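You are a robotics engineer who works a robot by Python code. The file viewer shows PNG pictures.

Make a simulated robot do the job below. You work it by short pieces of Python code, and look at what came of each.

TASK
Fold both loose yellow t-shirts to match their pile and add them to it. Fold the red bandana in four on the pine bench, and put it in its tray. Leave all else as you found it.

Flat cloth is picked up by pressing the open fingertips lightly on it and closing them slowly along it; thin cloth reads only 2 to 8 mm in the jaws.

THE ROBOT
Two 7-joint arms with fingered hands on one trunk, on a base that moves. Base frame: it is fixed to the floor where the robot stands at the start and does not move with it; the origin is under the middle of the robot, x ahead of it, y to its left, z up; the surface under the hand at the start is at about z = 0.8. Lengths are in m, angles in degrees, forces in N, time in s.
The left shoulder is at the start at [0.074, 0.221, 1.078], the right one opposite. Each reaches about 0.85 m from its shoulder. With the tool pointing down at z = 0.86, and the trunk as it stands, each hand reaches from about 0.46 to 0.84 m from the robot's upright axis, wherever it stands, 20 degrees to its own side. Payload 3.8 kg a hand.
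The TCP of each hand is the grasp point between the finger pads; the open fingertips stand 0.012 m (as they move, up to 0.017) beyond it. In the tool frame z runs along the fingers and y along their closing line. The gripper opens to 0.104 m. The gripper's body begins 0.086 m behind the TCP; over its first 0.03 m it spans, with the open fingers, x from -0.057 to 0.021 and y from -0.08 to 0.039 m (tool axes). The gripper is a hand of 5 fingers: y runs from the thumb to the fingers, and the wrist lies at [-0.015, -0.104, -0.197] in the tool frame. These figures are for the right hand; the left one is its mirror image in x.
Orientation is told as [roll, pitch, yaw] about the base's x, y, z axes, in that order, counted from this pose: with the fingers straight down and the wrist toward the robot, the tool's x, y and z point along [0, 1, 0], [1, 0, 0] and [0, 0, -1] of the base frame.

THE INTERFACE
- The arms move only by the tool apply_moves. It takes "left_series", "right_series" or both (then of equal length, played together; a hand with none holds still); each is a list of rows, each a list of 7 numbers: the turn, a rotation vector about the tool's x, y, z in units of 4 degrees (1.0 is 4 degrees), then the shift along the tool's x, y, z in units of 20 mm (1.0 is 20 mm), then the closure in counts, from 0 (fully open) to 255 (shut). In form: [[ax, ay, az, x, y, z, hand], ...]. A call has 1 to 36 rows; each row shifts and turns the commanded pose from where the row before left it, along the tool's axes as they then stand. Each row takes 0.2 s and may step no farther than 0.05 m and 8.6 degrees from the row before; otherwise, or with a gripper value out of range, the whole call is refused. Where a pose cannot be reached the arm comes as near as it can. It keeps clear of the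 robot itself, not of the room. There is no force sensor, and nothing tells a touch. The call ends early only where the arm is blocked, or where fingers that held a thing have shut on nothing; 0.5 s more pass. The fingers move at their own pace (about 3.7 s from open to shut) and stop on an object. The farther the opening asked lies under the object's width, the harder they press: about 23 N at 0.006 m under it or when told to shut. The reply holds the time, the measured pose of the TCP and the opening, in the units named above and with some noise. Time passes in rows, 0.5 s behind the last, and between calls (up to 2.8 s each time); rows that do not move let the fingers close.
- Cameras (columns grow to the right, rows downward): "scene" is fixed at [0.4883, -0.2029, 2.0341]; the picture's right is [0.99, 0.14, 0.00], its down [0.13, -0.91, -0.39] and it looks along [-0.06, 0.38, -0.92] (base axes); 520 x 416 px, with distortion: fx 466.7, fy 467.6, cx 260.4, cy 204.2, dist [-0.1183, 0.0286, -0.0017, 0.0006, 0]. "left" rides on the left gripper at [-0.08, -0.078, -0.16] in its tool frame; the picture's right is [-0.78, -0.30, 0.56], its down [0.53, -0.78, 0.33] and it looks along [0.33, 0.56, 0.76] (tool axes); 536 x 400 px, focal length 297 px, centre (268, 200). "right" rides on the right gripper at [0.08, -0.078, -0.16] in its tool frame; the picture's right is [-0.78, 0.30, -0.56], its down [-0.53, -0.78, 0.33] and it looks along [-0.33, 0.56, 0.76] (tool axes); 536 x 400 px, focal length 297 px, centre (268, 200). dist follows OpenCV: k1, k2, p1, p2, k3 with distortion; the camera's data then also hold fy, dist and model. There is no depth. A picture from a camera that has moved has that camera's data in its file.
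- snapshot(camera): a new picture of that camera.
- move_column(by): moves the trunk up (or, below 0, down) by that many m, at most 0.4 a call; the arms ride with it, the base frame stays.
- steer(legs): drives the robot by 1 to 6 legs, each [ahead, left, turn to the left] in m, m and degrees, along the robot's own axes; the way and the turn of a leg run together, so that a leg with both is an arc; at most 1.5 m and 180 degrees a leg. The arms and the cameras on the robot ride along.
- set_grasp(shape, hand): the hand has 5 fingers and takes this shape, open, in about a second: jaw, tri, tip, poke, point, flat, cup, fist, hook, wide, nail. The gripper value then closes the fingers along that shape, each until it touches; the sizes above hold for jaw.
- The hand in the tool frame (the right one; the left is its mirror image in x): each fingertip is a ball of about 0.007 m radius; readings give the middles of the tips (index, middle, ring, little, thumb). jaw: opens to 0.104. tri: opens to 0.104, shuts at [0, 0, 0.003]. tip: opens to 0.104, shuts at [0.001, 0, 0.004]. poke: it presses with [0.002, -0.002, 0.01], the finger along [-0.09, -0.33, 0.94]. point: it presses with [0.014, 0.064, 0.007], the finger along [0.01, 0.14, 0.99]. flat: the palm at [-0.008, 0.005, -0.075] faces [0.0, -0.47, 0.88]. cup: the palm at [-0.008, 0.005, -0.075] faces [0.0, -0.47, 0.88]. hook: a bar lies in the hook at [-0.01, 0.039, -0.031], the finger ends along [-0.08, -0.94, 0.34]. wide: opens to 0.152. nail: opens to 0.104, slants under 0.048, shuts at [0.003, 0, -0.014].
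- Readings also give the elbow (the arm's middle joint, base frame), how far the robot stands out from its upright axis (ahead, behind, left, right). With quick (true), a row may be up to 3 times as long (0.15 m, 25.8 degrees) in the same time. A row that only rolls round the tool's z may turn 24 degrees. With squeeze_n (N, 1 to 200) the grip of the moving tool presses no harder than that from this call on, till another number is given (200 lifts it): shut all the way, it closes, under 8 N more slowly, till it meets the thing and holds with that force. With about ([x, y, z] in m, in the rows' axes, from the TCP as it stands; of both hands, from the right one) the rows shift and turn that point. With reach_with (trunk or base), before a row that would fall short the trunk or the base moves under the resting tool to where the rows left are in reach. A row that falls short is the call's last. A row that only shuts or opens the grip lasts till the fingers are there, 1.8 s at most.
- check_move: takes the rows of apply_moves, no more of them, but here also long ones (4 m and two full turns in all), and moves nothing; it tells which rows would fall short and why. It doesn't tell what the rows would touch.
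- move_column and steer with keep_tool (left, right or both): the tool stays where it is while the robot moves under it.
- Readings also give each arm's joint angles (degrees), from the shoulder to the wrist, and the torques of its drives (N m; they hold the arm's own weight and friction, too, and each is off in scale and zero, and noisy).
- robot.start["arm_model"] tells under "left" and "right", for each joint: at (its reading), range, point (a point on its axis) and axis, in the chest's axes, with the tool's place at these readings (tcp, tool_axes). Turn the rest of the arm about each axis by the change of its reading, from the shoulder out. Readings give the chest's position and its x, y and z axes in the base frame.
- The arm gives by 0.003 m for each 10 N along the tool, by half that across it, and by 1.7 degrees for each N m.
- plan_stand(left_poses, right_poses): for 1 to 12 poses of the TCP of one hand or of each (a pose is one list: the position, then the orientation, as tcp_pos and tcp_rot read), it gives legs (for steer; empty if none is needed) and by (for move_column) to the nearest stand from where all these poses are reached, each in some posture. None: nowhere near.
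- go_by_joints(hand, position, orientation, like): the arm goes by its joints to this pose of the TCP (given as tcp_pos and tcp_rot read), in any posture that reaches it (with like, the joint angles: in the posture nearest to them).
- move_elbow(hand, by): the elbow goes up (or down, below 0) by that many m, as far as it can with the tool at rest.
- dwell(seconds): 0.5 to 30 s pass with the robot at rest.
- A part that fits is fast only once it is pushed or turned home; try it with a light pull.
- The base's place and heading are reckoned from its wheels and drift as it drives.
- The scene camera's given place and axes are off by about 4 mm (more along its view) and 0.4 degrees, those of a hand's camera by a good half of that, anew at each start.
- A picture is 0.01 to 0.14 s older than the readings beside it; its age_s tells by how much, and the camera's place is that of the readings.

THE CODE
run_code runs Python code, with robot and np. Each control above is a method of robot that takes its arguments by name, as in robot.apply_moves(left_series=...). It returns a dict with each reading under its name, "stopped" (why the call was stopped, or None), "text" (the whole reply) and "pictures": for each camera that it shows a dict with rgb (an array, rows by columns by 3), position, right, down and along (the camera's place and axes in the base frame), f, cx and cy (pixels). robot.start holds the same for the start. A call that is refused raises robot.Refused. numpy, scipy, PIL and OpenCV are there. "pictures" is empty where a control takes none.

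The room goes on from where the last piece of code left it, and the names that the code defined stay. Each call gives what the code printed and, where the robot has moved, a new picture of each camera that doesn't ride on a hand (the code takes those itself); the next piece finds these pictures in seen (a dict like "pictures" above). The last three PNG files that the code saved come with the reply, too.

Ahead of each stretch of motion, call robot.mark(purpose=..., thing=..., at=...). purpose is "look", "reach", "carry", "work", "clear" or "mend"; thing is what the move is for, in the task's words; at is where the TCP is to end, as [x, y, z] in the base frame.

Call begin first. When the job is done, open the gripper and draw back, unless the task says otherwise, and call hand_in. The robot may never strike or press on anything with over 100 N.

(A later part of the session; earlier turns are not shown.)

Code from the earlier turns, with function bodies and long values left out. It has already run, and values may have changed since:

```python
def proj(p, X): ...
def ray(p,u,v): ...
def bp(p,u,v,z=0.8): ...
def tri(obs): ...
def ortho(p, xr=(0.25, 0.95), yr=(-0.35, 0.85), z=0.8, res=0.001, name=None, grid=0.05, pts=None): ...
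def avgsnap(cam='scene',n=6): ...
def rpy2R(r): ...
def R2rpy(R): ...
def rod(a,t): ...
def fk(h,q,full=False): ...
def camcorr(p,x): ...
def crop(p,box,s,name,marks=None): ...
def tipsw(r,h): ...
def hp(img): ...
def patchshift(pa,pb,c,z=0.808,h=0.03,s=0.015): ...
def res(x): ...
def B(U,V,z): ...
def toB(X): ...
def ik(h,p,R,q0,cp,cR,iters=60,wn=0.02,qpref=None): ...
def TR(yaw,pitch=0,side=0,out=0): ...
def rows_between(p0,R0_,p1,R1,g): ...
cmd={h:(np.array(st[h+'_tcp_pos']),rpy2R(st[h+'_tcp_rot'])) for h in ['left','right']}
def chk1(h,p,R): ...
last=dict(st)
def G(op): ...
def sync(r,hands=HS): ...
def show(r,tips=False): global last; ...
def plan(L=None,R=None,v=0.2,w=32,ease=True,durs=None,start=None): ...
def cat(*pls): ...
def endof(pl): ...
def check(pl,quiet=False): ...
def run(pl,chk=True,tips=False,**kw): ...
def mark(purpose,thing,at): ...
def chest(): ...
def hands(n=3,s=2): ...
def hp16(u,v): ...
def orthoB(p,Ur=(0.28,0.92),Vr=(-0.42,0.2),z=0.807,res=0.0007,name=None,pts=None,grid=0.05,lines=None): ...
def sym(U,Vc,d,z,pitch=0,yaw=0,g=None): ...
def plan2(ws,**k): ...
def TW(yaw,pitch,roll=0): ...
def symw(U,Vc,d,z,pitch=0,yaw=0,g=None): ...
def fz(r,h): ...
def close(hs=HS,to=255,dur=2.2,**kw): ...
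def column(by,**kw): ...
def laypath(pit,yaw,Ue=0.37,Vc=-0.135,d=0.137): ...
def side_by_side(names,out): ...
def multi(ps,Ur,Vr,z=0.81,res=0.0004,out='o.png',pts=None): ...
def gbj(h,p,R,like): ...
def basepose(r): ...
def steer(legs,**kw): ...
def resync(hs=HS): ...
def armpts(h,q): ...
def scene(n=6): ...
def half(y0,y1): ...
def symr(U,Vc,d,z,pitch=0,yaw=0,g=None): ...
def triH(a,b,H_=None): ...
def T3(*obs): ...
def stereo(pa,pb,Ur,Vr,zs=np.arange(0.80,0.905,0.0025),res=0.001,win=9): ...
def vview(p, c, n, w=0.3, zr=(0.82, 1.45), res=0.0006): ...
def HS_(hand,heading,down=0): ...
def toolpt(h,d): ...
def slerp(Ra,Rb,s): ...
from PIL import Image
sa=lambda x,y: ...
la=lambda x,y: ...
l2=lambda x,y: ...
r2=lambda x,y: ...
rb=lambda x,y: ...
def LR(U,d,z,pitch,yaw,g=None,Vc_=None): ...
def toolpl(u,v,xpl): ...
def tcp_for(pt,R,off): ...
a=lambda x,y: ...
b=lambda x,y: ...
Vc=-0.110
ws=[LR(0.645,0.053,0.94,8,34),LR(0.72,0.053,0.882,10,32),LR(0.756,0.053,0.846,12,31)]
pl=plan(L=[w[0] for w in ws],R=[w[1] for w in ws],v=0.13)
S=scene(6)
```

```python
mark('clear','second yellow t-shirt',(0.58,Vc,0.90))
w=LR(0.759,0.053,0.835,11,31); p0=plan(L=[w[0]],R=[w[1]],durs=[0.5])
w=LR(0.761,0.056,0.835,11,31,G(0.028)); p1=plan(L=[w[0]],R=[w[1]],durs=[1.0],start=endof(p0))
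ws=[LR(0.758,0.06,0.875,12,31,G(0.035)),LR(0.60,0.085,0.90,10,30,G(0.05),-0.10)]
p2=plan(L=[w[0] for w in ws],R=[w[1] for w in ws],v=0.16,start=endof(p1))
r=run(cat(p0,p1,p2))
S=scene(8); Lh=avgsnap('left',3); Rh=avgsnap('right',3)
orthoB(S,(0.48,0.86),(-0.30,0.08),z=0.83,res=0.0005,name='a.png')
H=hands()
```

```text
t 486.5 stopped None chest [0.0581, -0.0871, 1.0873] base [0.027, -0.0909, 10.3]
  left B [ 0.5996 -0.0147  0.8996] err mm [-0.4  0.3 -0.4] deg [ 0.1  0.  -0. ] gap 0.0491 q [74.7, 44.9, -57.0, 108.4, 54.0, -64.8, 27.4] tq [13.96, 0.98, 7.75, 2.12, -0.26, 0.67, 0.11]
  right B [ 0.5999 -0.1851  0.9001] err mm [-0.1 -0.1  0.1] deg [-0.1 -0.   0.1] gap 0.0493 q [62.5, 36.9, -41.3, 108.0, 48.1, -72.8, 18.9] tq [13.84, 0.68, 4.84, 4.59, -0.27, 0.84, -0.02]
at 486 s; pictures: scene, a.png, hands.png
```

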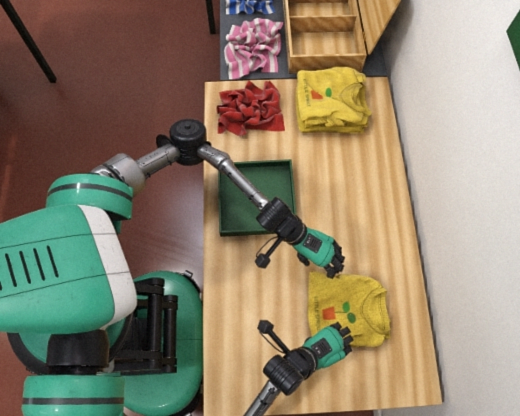

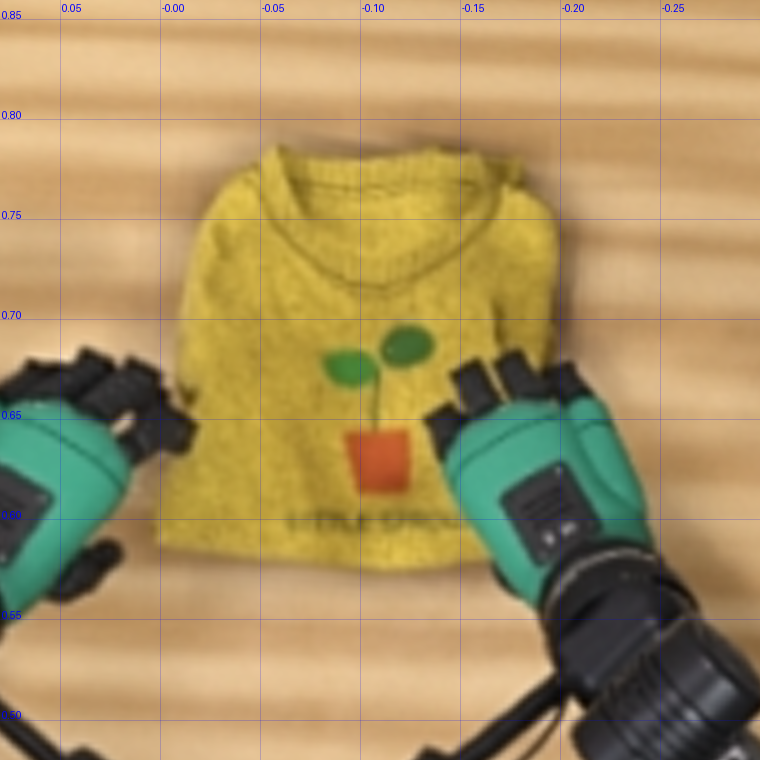

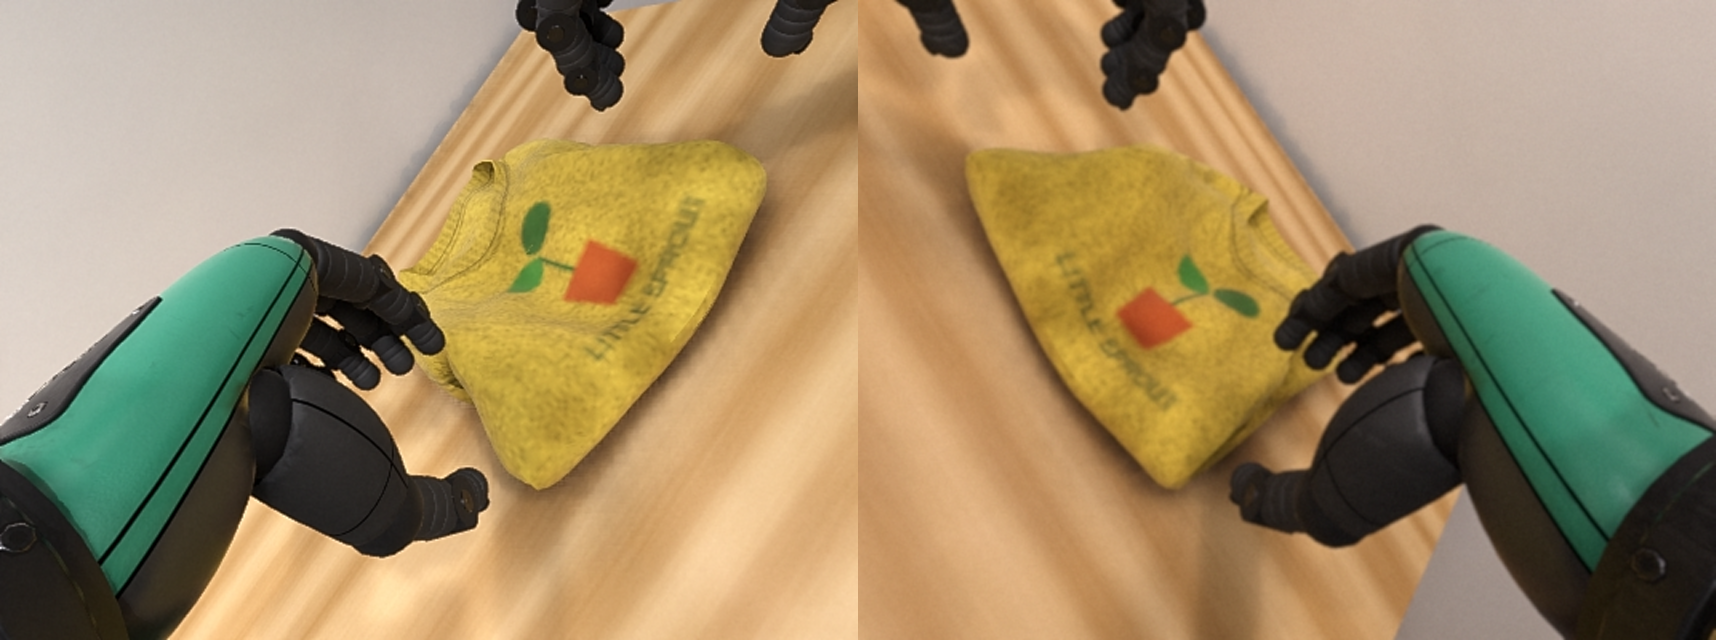

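```python
a=lambda x,y:(Lh,x/1.6-0.5,y/1.6-0.5)
b=lambda x,y:(Rh,(x-858)/1.6-0.5,y/1.6-0.5)
for n,p,q in [('pot TL',(563,299),(1151,287)),('pot TR',(591,240),(1193,326)),('pot BL',(613,306),(1117,313)),('pot BR',(637,262),(1148,350)),('left corner',(540,488),(968,158)),('right corner',(762,165),(1175,489)),('leaf',(536,226),(1236,303))]:
    print(n,T3(a(*p),b(*q)))
multi([Lh,Rh],(0.53,0.68),(-0.23,0.04),z=0.825,res=0.0004,out='a.png')
```

```text
pot TL (array([ 0.63 , -0.095,  0.838]), [(np.float64(-1.3), np.float64(-0.8)), (np.float64(-1.4), np.float64(0.8))])
pot TR (array([ 0.628, -0.128,  0.849]), [(np.float64(-1.8), np.float64(-1.1)), (np.float64(-1.9), np.float64(1.2))])
pot BL (array([ 0.603, -0.102,  0.838]), [(np.float64(-2.0), np.float64(-1.2)), (np.float64(-2.1), np.float64(1.2))])
pot BR (array([ 0.603, -0.127,  0.841]), [(np.float64(-2.0), np.float64(-1.1)), (np.float64(-2.0), np.float64(1.2))])
left corner (array([ 0.577, -0.01 ,  0.847]), [(np.float64(-3.2), np.float64(-2.6)), (np.float64(-3.8), np.float64(1.3))])
right corner (array([ 0.575, -0.188,  0.843]), [(np.float64(-0.6), np.float64(-0.1)), (np.float64(-0.5), np.float64(0.4))])
leaf (array([ 0.666, -0.127,  0.85 ]), [(np.float64(-0.4), np.float64(-0.2)), (np.float64(-0.4), np.float64(0.3))])
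at 486 s; pictures: a.png
```

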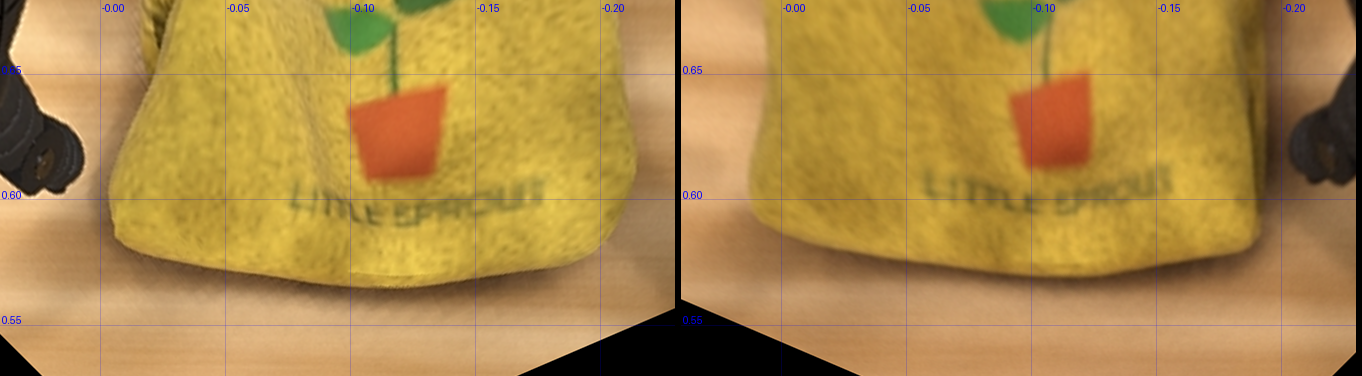

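```python
Vc=-0.099
mark('reach','folded second yellow t-shirt',(0.591,Vc,0.816))
ws=[LR(0.587,0.064,0.86,8,30,G(0.05)),LR(0.590,0.064,0.817,8,30,G(0.05))]
pl=plan(L=[w[0] for w in ws],R=[w[1] for w in ws],v=0.1)
r=run(pl)
H1=hands()
r=close(dur=2.2)
Image.open('hands.png').save('a.png')
H=hands()
```

```text
t 488.5 stopped None chest [0.0572, -0.0873, 1.0872] base [0.0269, -0.0909, 10.3]
  left B [ 0.5891 -0.0347  0.8184] err mm [-0.9  0.3  1.4] deg [-0.  0. -0.] gap 0.0502 q [68.6, 42.5, -62.7, 106.8, 45.3, -59.2, 31.3] tq [11.36, 2.15, 6.19, 2.19, -0.2, 0.37, 0.12]
  right B [ 0.5897 -0.1632  0.8181] err mm [-0.3 -0.2  1.1] deg [-0.3 -0.   0.1] gap 0.0495 q [55.4, 34.8, -46.3, 106.2, 40.1, -66.4, 20.9] tq [11.84, 1.49, 3.86, 5.35, -0.34, 0.55, 0.02]
t 492.4 stopped None chest [0.0576, -0.0873, 1.0871] base [0.027, -0.0909, 10.3]
  left B [ 0.5898 -0.0351  0.819 ] err mm [-0.2 -0.1  2. ] deg [-0.1 -0.1 -0. ] gap 0.013 q [68.6, 42.5, -62.7, 106.7, 45.3, -59.2, 31.2] tq [11.27, 2.51, 5.49, 2.35, -0.07, -0.1, 0.12]
     tips [[-0.0056, 0.0144, 0.0037], [0.0104, 0.0161, 0.0028], [0.0283, 0.0118, 0.0001], [0.0421, 0.0132, -0.0114], [-0.0011, -0.0025, -0.0003]]
  right B [ 0.5901 -0.1631  0.8185] err mm [ 0.1 -0.1  1.5] deg [-0.3  0.1  0.1] gap 0.0106 q [55.5, 34.8, -46.3, 106.2, 40.2, -66.4, 20.9] tq [11.66, 1.66, 3.2, 4.9, -0.16, 0.16, -0.03]
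     tips [[0.0076, 0.0132, 0.0041], [-0.0101, 0.0132, 0.0034], [-0.0281, 0.0103, 0.0007], [-0.0425, 0.011, -0.0112], [0.0014, -0.0055, 0.0011]]
at 494 s; pictures: scene, a.png, hands.png
```

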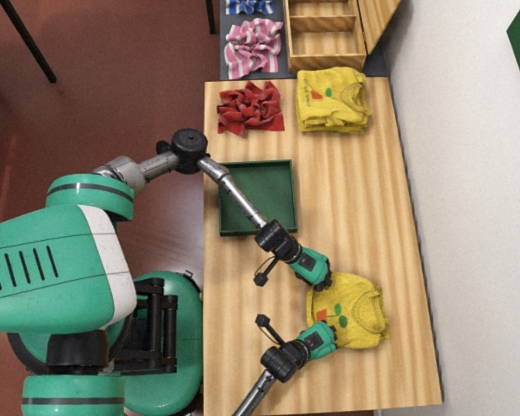

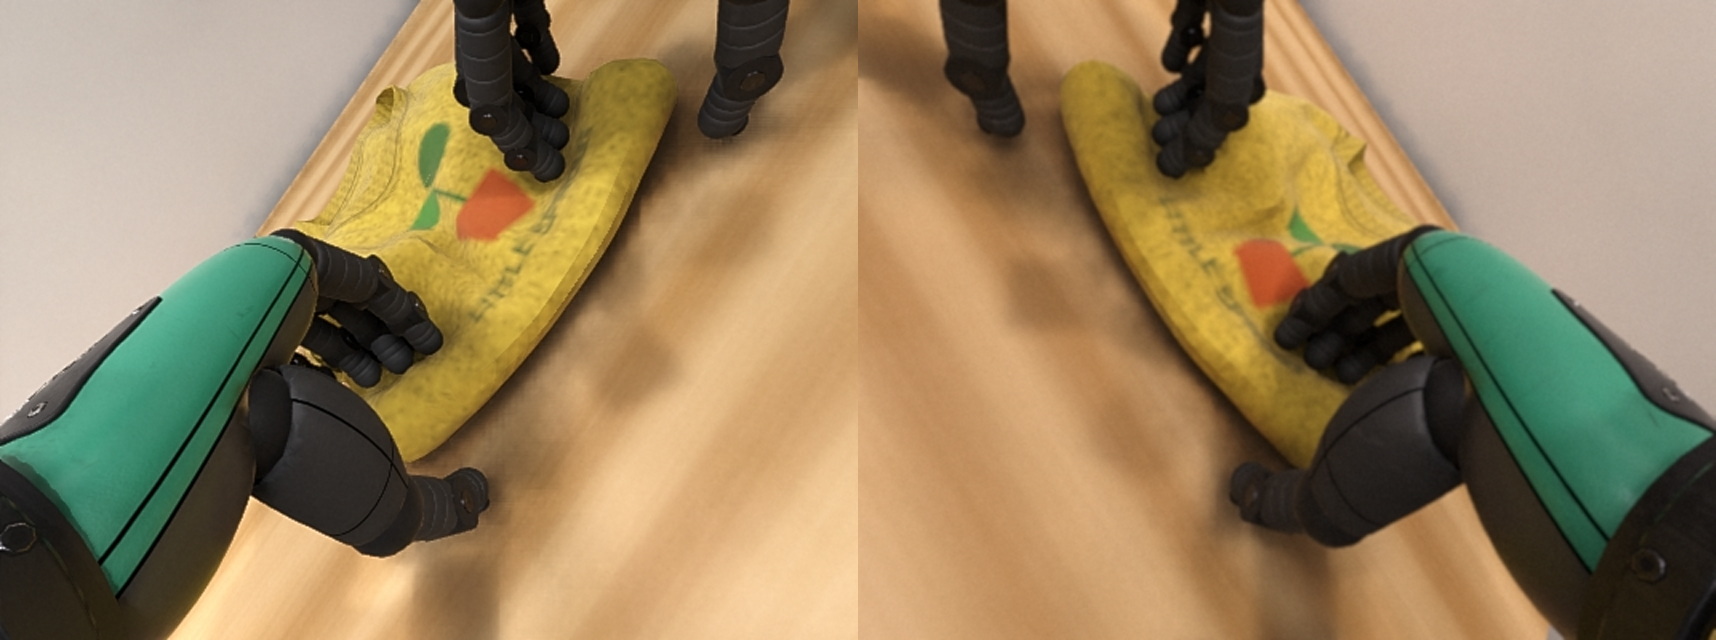

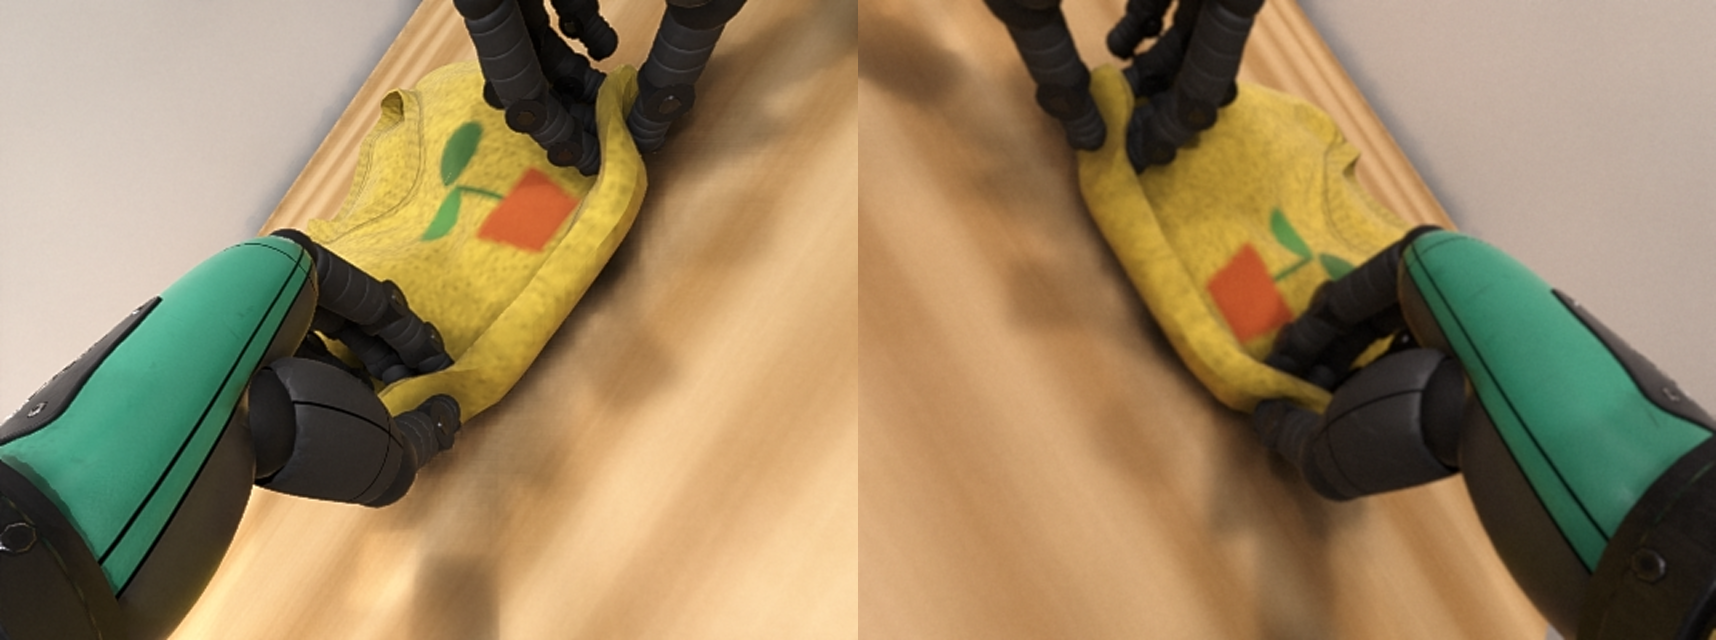

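```python
S0p=scene(8)
orthoB(S0p,(0.30,0.88),(0.38,0.70),z=0.87,res=0.0005,name='a.png')
mark('carry','folded second yellow t-shirt',(0.61,0.539,0.90))
ws=[LR(0.615,0.065,0.885,14,30),LR(0.70,0.066,0.99,22,30),LR(0.745,0.066,1.115,26,30)]
pl=plan(L=[w[0] for w in ws],R=[w[1] for w in ws],v=0.13)
r=run(pl)
S=scene(6)
crop(S,(250,180,470,400),4,'b.png')
H=hands()
```

```text
t 501.6 stopped None chest [0.0584, -0.0873, 1.0868] base [0.027, -0.0909, 10.3]
  left B [ 0.746  -0.0335  1.1141] err mm [ 1.  -0.5 -0.9] deg [0.2 0.1 0.1] gap 0.0088 q [99.1, 24.2, -51.4, 68.7, 62.7, -60.3, 7.7] tq [17.08, 0.51, 6.38, 3.11, -0.23, 1.16, 0.22]
  right B [ 0.746  -0.1657  1.114 ] err mm [ 1.  -0.7 -1. ] deg [ 0.   0.1 -0. ] gap 0.0077 q [92.6, 17.4, -36.9, 67.9, 52.9, -66.5, 2.0] tq [18.42, -0.61, 3.06, 5.11, -0.22, 1.35, 0.01]
at 504 s; pictures: scene, a.png, b.png, hands.png
```

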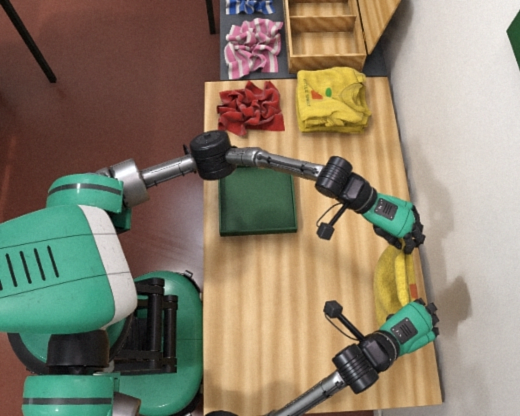

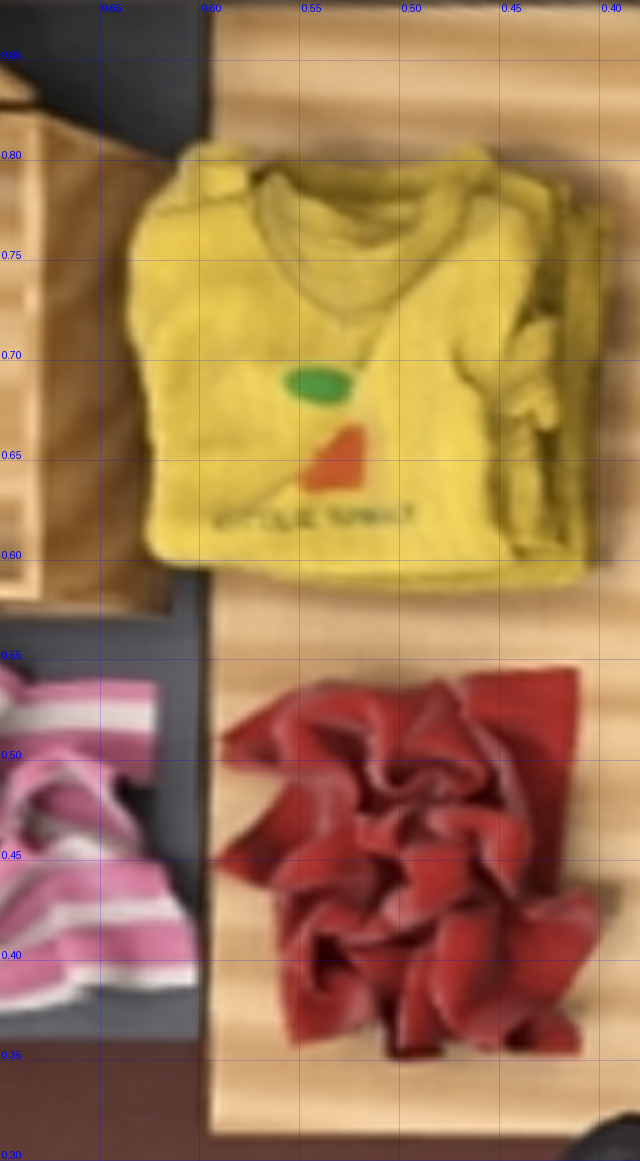

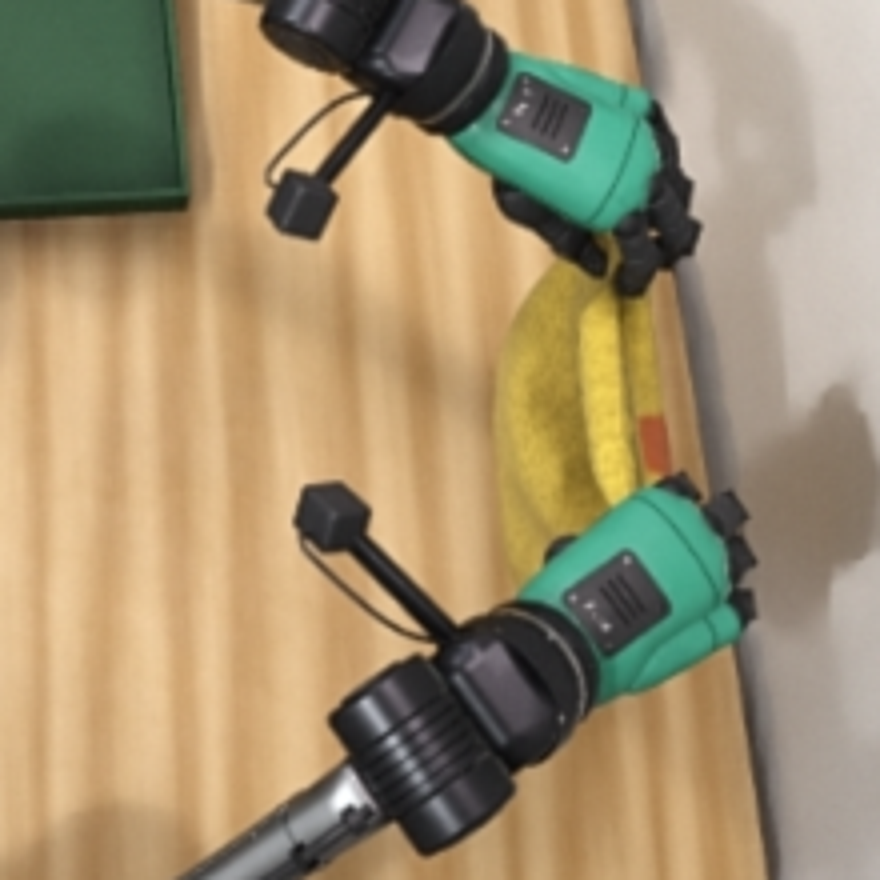

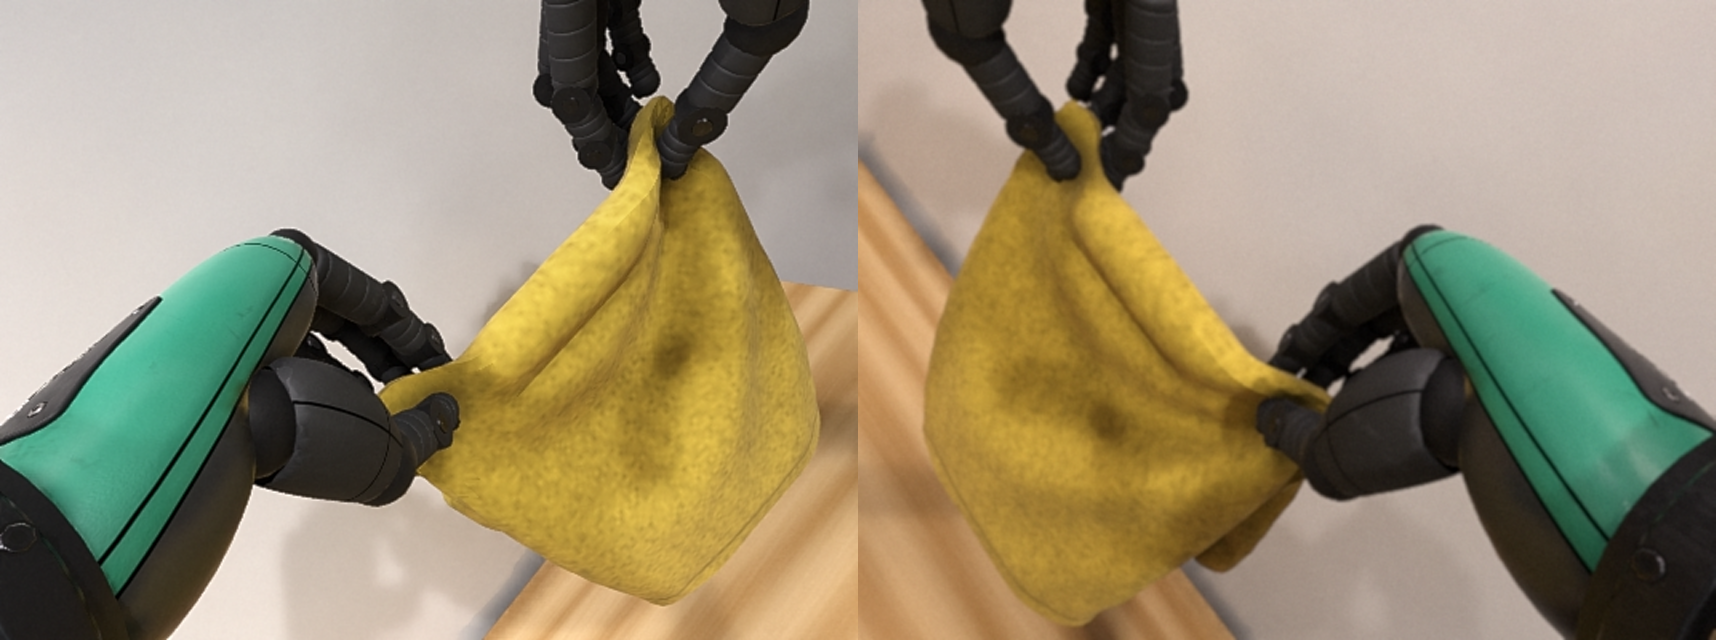

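```python
r=steer([[0,0.605,0]]); resync()
S=scene(6); Lh=avgsnap('left',3); Rh=avgsnap('right',3)
crop(S,(230,0,450,170),5,'a.png')
H=hands()
print(toB(cmd['left'][0]),toB(cmd['right'][0]))
```

```text
t 508.3 stopped None chest [-0.0503, 0.5042, 1.0869] base [-0.0867, 0.498, 10.4]
  left B [0.7502 0.5672 1.1141] err mm [ 7.1 -0.8 -0.9] deg [0.2 0.1 0.2] gap 0.0088 q [99.0, 24.2, -51.4, 68.6, 62.7, -60.2, 7.6] tq [17.83, -0.11, 6.23, 2.63, -0.21, 1.0, 0.18]
  right B [0.7497 0.4341 1.1146] err mm [ 6.4 -2.  -0.4] deg [-0.  -0.   0.2] gap 0.0077 q [92.6, 17.4, -36.9, 67.8, 52.8, -66.5, 2.0] tq [17.6, -0.17, 3.28, 5.65, -0.04, 1.28, -0.02]
base in bench frame [0.0078 0.5054 0.    ] -0.35999999999999943
resync left [ 6.7 -0.4 -0.5] vs measured [-0.4  0.4  0.4]
resync right [ 6.5 -1.  -0.6] vs measured [ 0.1  1.  -0.2]
[0.74981854 0.5676388  1.11448384] [0.74982517 0.4350845  1.11444788]
at 509 s; pictures: scene, a.png, hands.png
```

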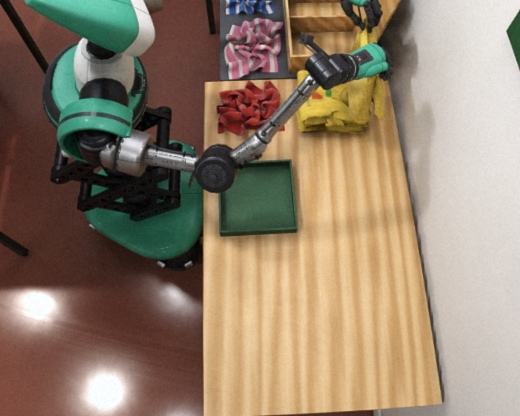

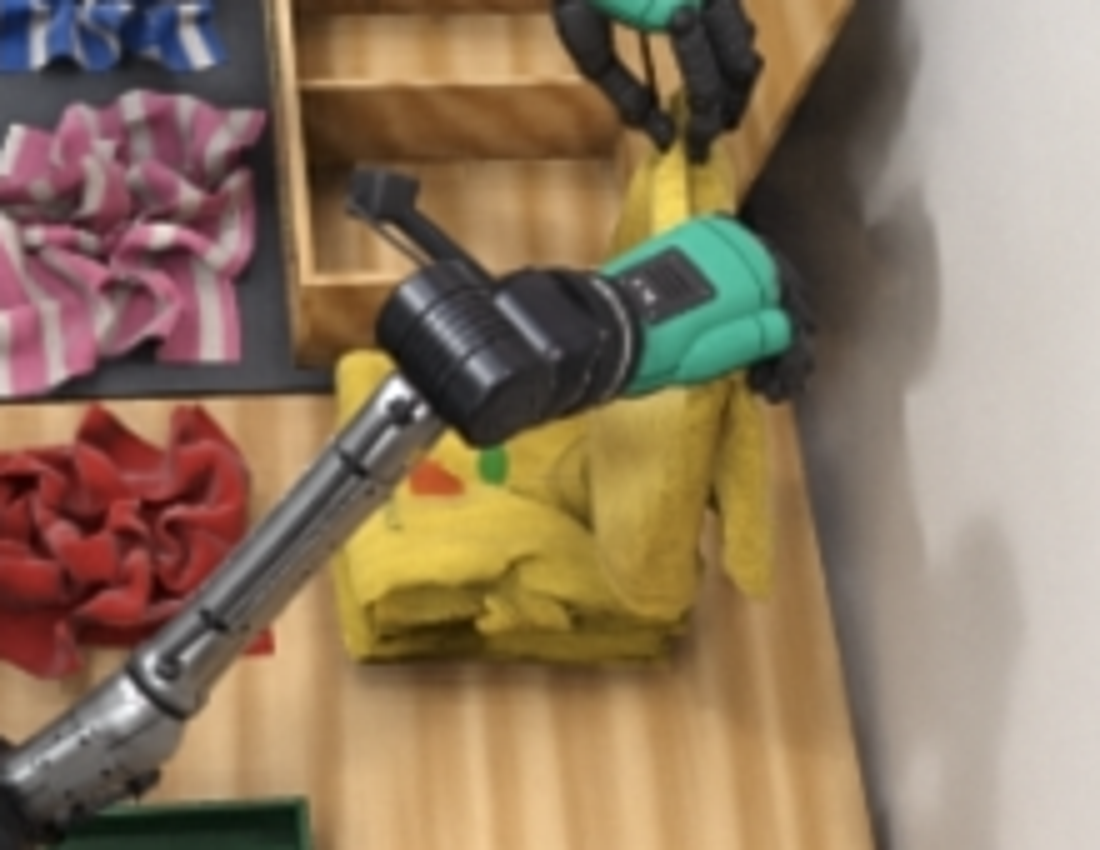

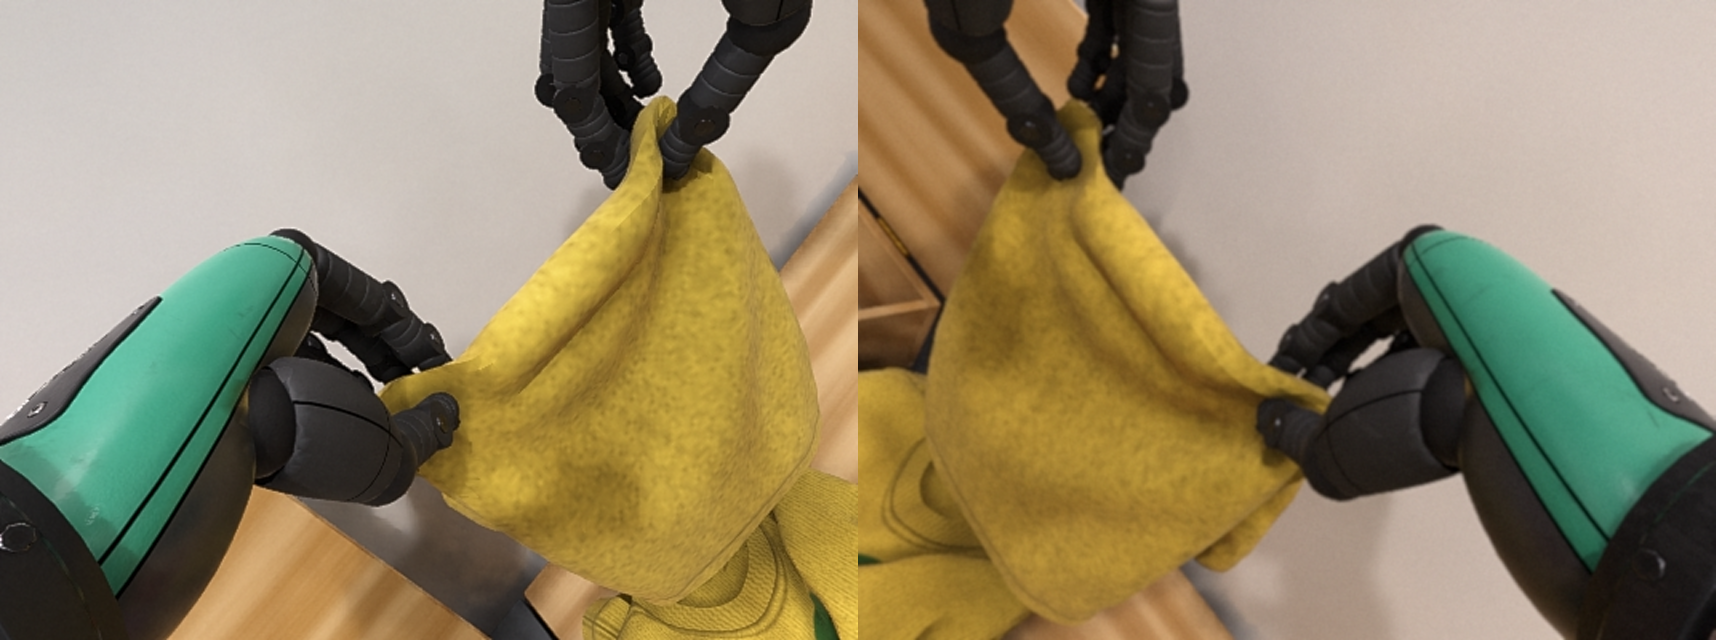

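```python
a=lambda x,y:(Lh,x/1.6-0.5,y/1.6-0.5)
b=lambda x,y:(Rh,(x-858)/1.6-0.5,y/1.6-0.5)
s=lambda x,y:(S,230+x/5-0.5,y/5-0.5)
print('hem left',T3(a(662,603),b(926,425)))
print('hem right',T3(a(820,425),b(1058,623)))
print('hem right S',T3(s(645,612),b(1058,623)))
print('collar half low',T3(s(762,597),b(1222,571)))
print('TCP R seen', proj(S,B(0.7497,0.434,1.1146)), 'TCP L', proj(S,B(0.7502,0.567,1.114)))
# lid edge
for (x,y) in [(292,497),(440,603)]:
    o=toB(Lh['position']); d=toB(bp(Lh,x/1.6,y/1.6,0.8))-o
    print('lid',o+d*(0.665-o[1])/d[1])
multi([Lh,Rh],(0.66,0.86),(0.40,0.68),z=0.87,res=0.0004,out='a.png')
```

```text
hem left (array([0.738, 0.568, 0.928]), [(np.float64(-0.4), np.float64(-0.3)), (np.float64(-0.4), np.float64(0.2))])
hem right (array([0.732, 0.431, 0.923]), [(np.float64(-3.8), np.float64(-2.2)), (np.float64(-3.5), np.float64(2.9))])
hem right S (array([0.762, 0.43 , 0.873]), [(np.float64(-0.7), np.float64(0.4)), (np.float64(1.6), np.float64(-2.3))])
collar half low (array([0.807, 0.384, 0.962]), [(np.float64(0.4), np.float64(-0.4)), (np.float64(-0.5), np.float64(1.4))])
TCP R seen [[370.61113866  67.57037298]] TCP L [[363.23886355  26.85859053]]
lid [0.8502494  0.665      1.08409478]
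lid [0.82854731 0.665      0.95841581]
at 509 s; pictures: a.png
```

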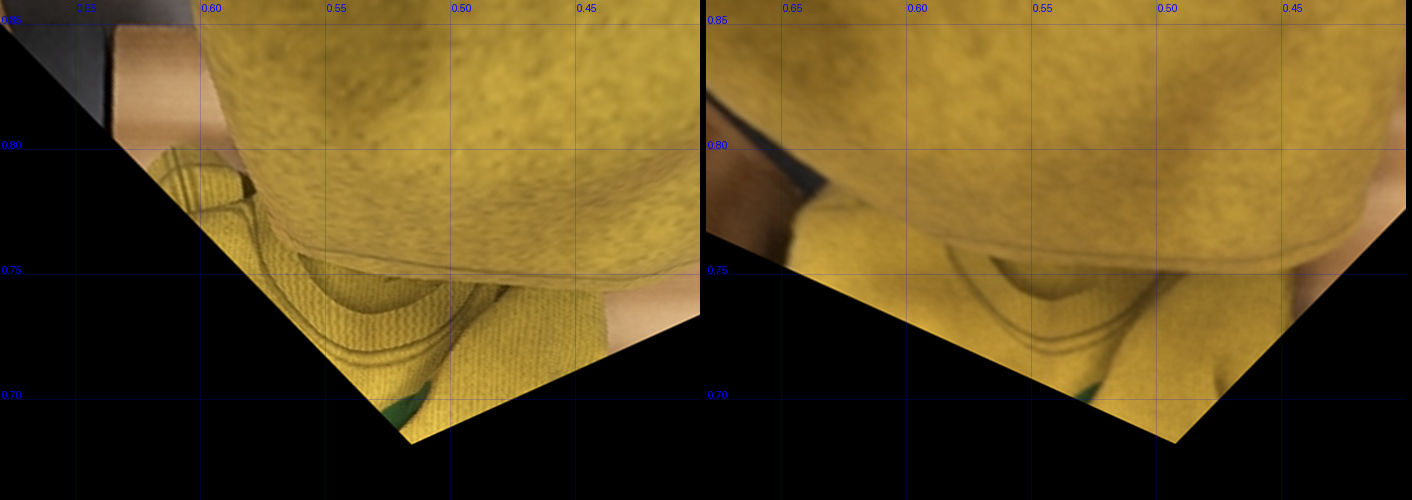

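```python
ws=[LR(0.80,0.066,1.095,29,30,None,0.528),LR(0.803,0.066,1.055,30,30,None,0.533)]
pa=plan(L=[w[0] for w in ws],R=[w[1] for w in ws],v=0.07)
ws=[LR(0.75,0.066,1.0,33,30,None,0.538),LR(0.68,0.066,0.945,38,30,None,0.541),LR(0.612,0.066,0.903,42,30,None,0.541)]
pb=plan(L=[w[0] for w in ws],R=[w[1] for w in ws],v=0.1,start=endof(pa))
check(cat(pa,pb))
```

```text
check 25 rows: every row is in reach
at 509 s; pictures: scene
```

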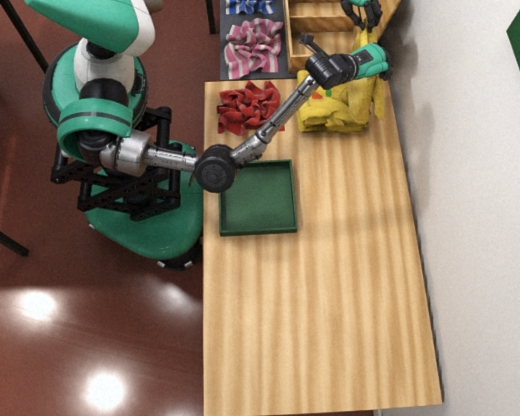

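```python
r=run(pa)
S=scene(4); Lh=avgsnap('left',3); Rh=avgsnap('right',3)
crop(S,(230,0,450,170),5,'a.png')
H=hands()
for h in ('left','right'): print(armpts(h,last[h+'_joint angles']))
```

```text
t 511.3 stopped None chest [-0.0505, 0.5053, 1.087] base [-0.0868, 0.4983, 10.4]
  left B [0.8033 0.6001 1.0546] err mm [ 0.3  1.1 -0.4] deg [ 0.2 -0.1  0.4] gap 0.0088 q [92.7, 22.7, -48.6, 58.2, 65.6, -48.5, -5.7] tq [18.04, 0.42, 5.86, 4.11, 0.01, 1.05, 0.22]
  right B [0.8032 0.4665 1.0543] err mm [ 0.2 -0.5 -0.7] deg [ 0.2 -0.3  0.1] gap 0.0073 q [89.8, 10.2, -38.1, 54.9, 50.1, -51.9, -4.1] tq [19.02, -0.43, 2.53, 6.74, 0.04, 1.19, 0.0]
[[0.085 0.727 1.078]
 [0.363 0.816 1.049]
 [0.648 0.708 1.174]]
[[0.082 0.284 1.078]
 [0.37  0.248 1.035]
 [0.646 0.361 1.174]]
at 512 s; pictures: scene, a.png, hands.png
```

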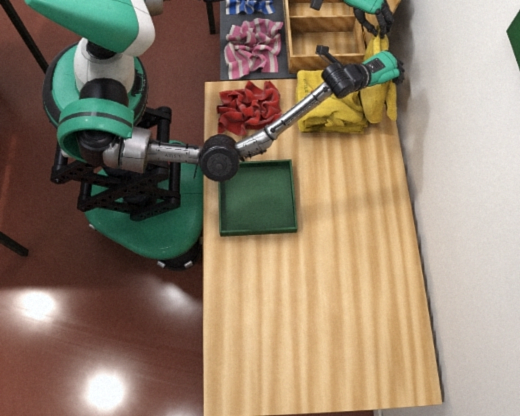

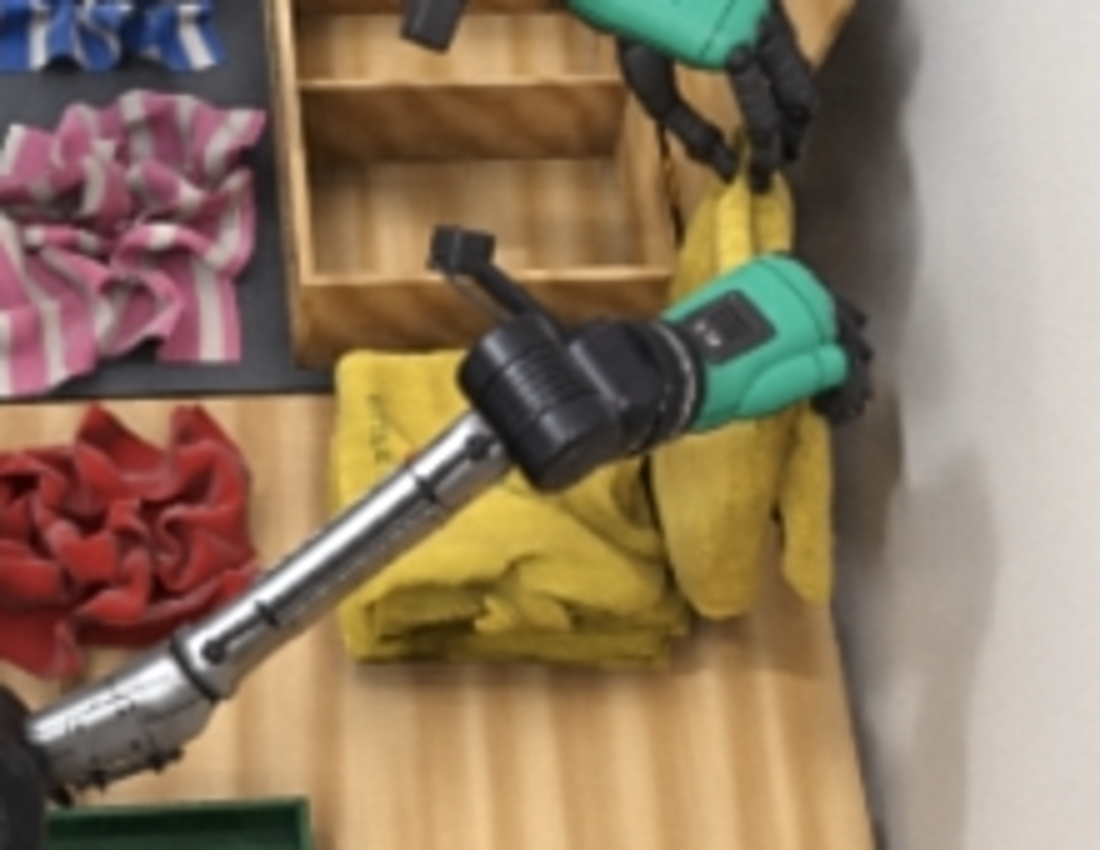

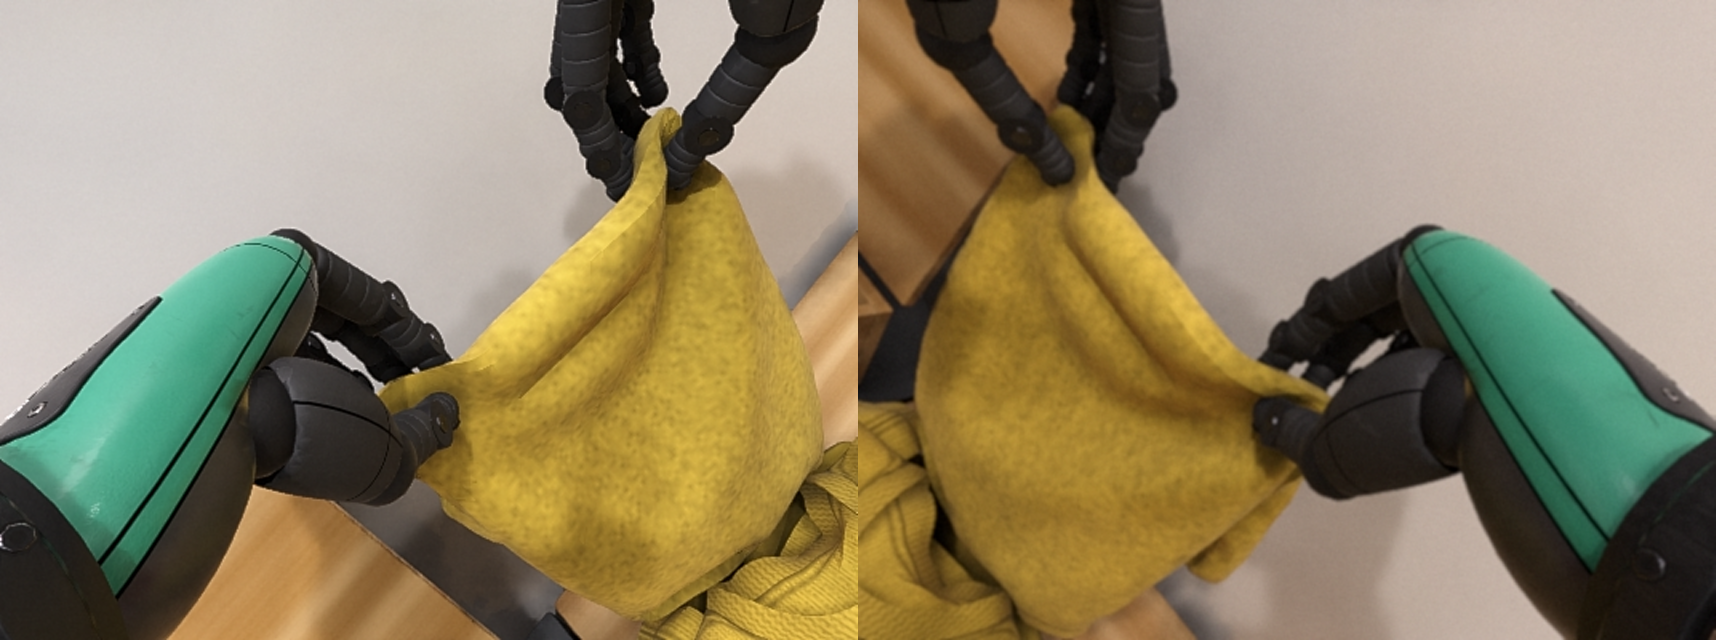

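```python
ws=[LR(0.75,0.066,1.005,33,30,None,0.538),LR(0.68,0.066,0.95,37,30,None,0.541),LR(0.625,0.066,0.915,40,30,None,0.541)]
pb=plan(L=[w[0] for w in ws],R=[w[1] for w in ws],v=0.1)
r=run(pb)
S=scene(6); Lh=avgsnap('left',3); Rh=avgsnap('right',3)
crop(S,(230,0,450,170),5,'a.png')
H=hands()
for h in ('left','right'): print(armpts(h,last[h+'_joint angles']))
```

```text
t 515.4 stopped None chest [-0.0508, 0.5054, 1.087] base [-0.0868, 0.4982, 10.4]
  left B [0.6253 0.6092 0.9156] err mm [0.3 2.2 0.6] deg [0.4 0.  0.4] gap 0.0088 q [49.0, 52.7, -41.2, 116.7, 30.5, -32.3, 33.0] tq [11.89, 4.41, 7.01, 3.35, -0.21, 0.88, 0.12]
  right B [0.6243 0.4759 0.9156] err mm [-0.7  0.9  0.6] deg [ 0.1 -0.1  0. ] gap 0.0068 q [44.2, 30.5, -35.9, 114.4, 21.2, -44.1, 23.8] tq [12.54, -0.22, 3.39, 6.44, -0.28, 1.09, 0.0]
[[0.085 0.727 1.078]
 [0.218 0.946 0.936]
 [0.454 0.726 1.002]]
[[0.081 0.284 1.078]
 [0.236 0.15  0.868]
 [0.453 0.36  1.   ]]
at 518 s; pictures: scene, a.png, hands.png
```

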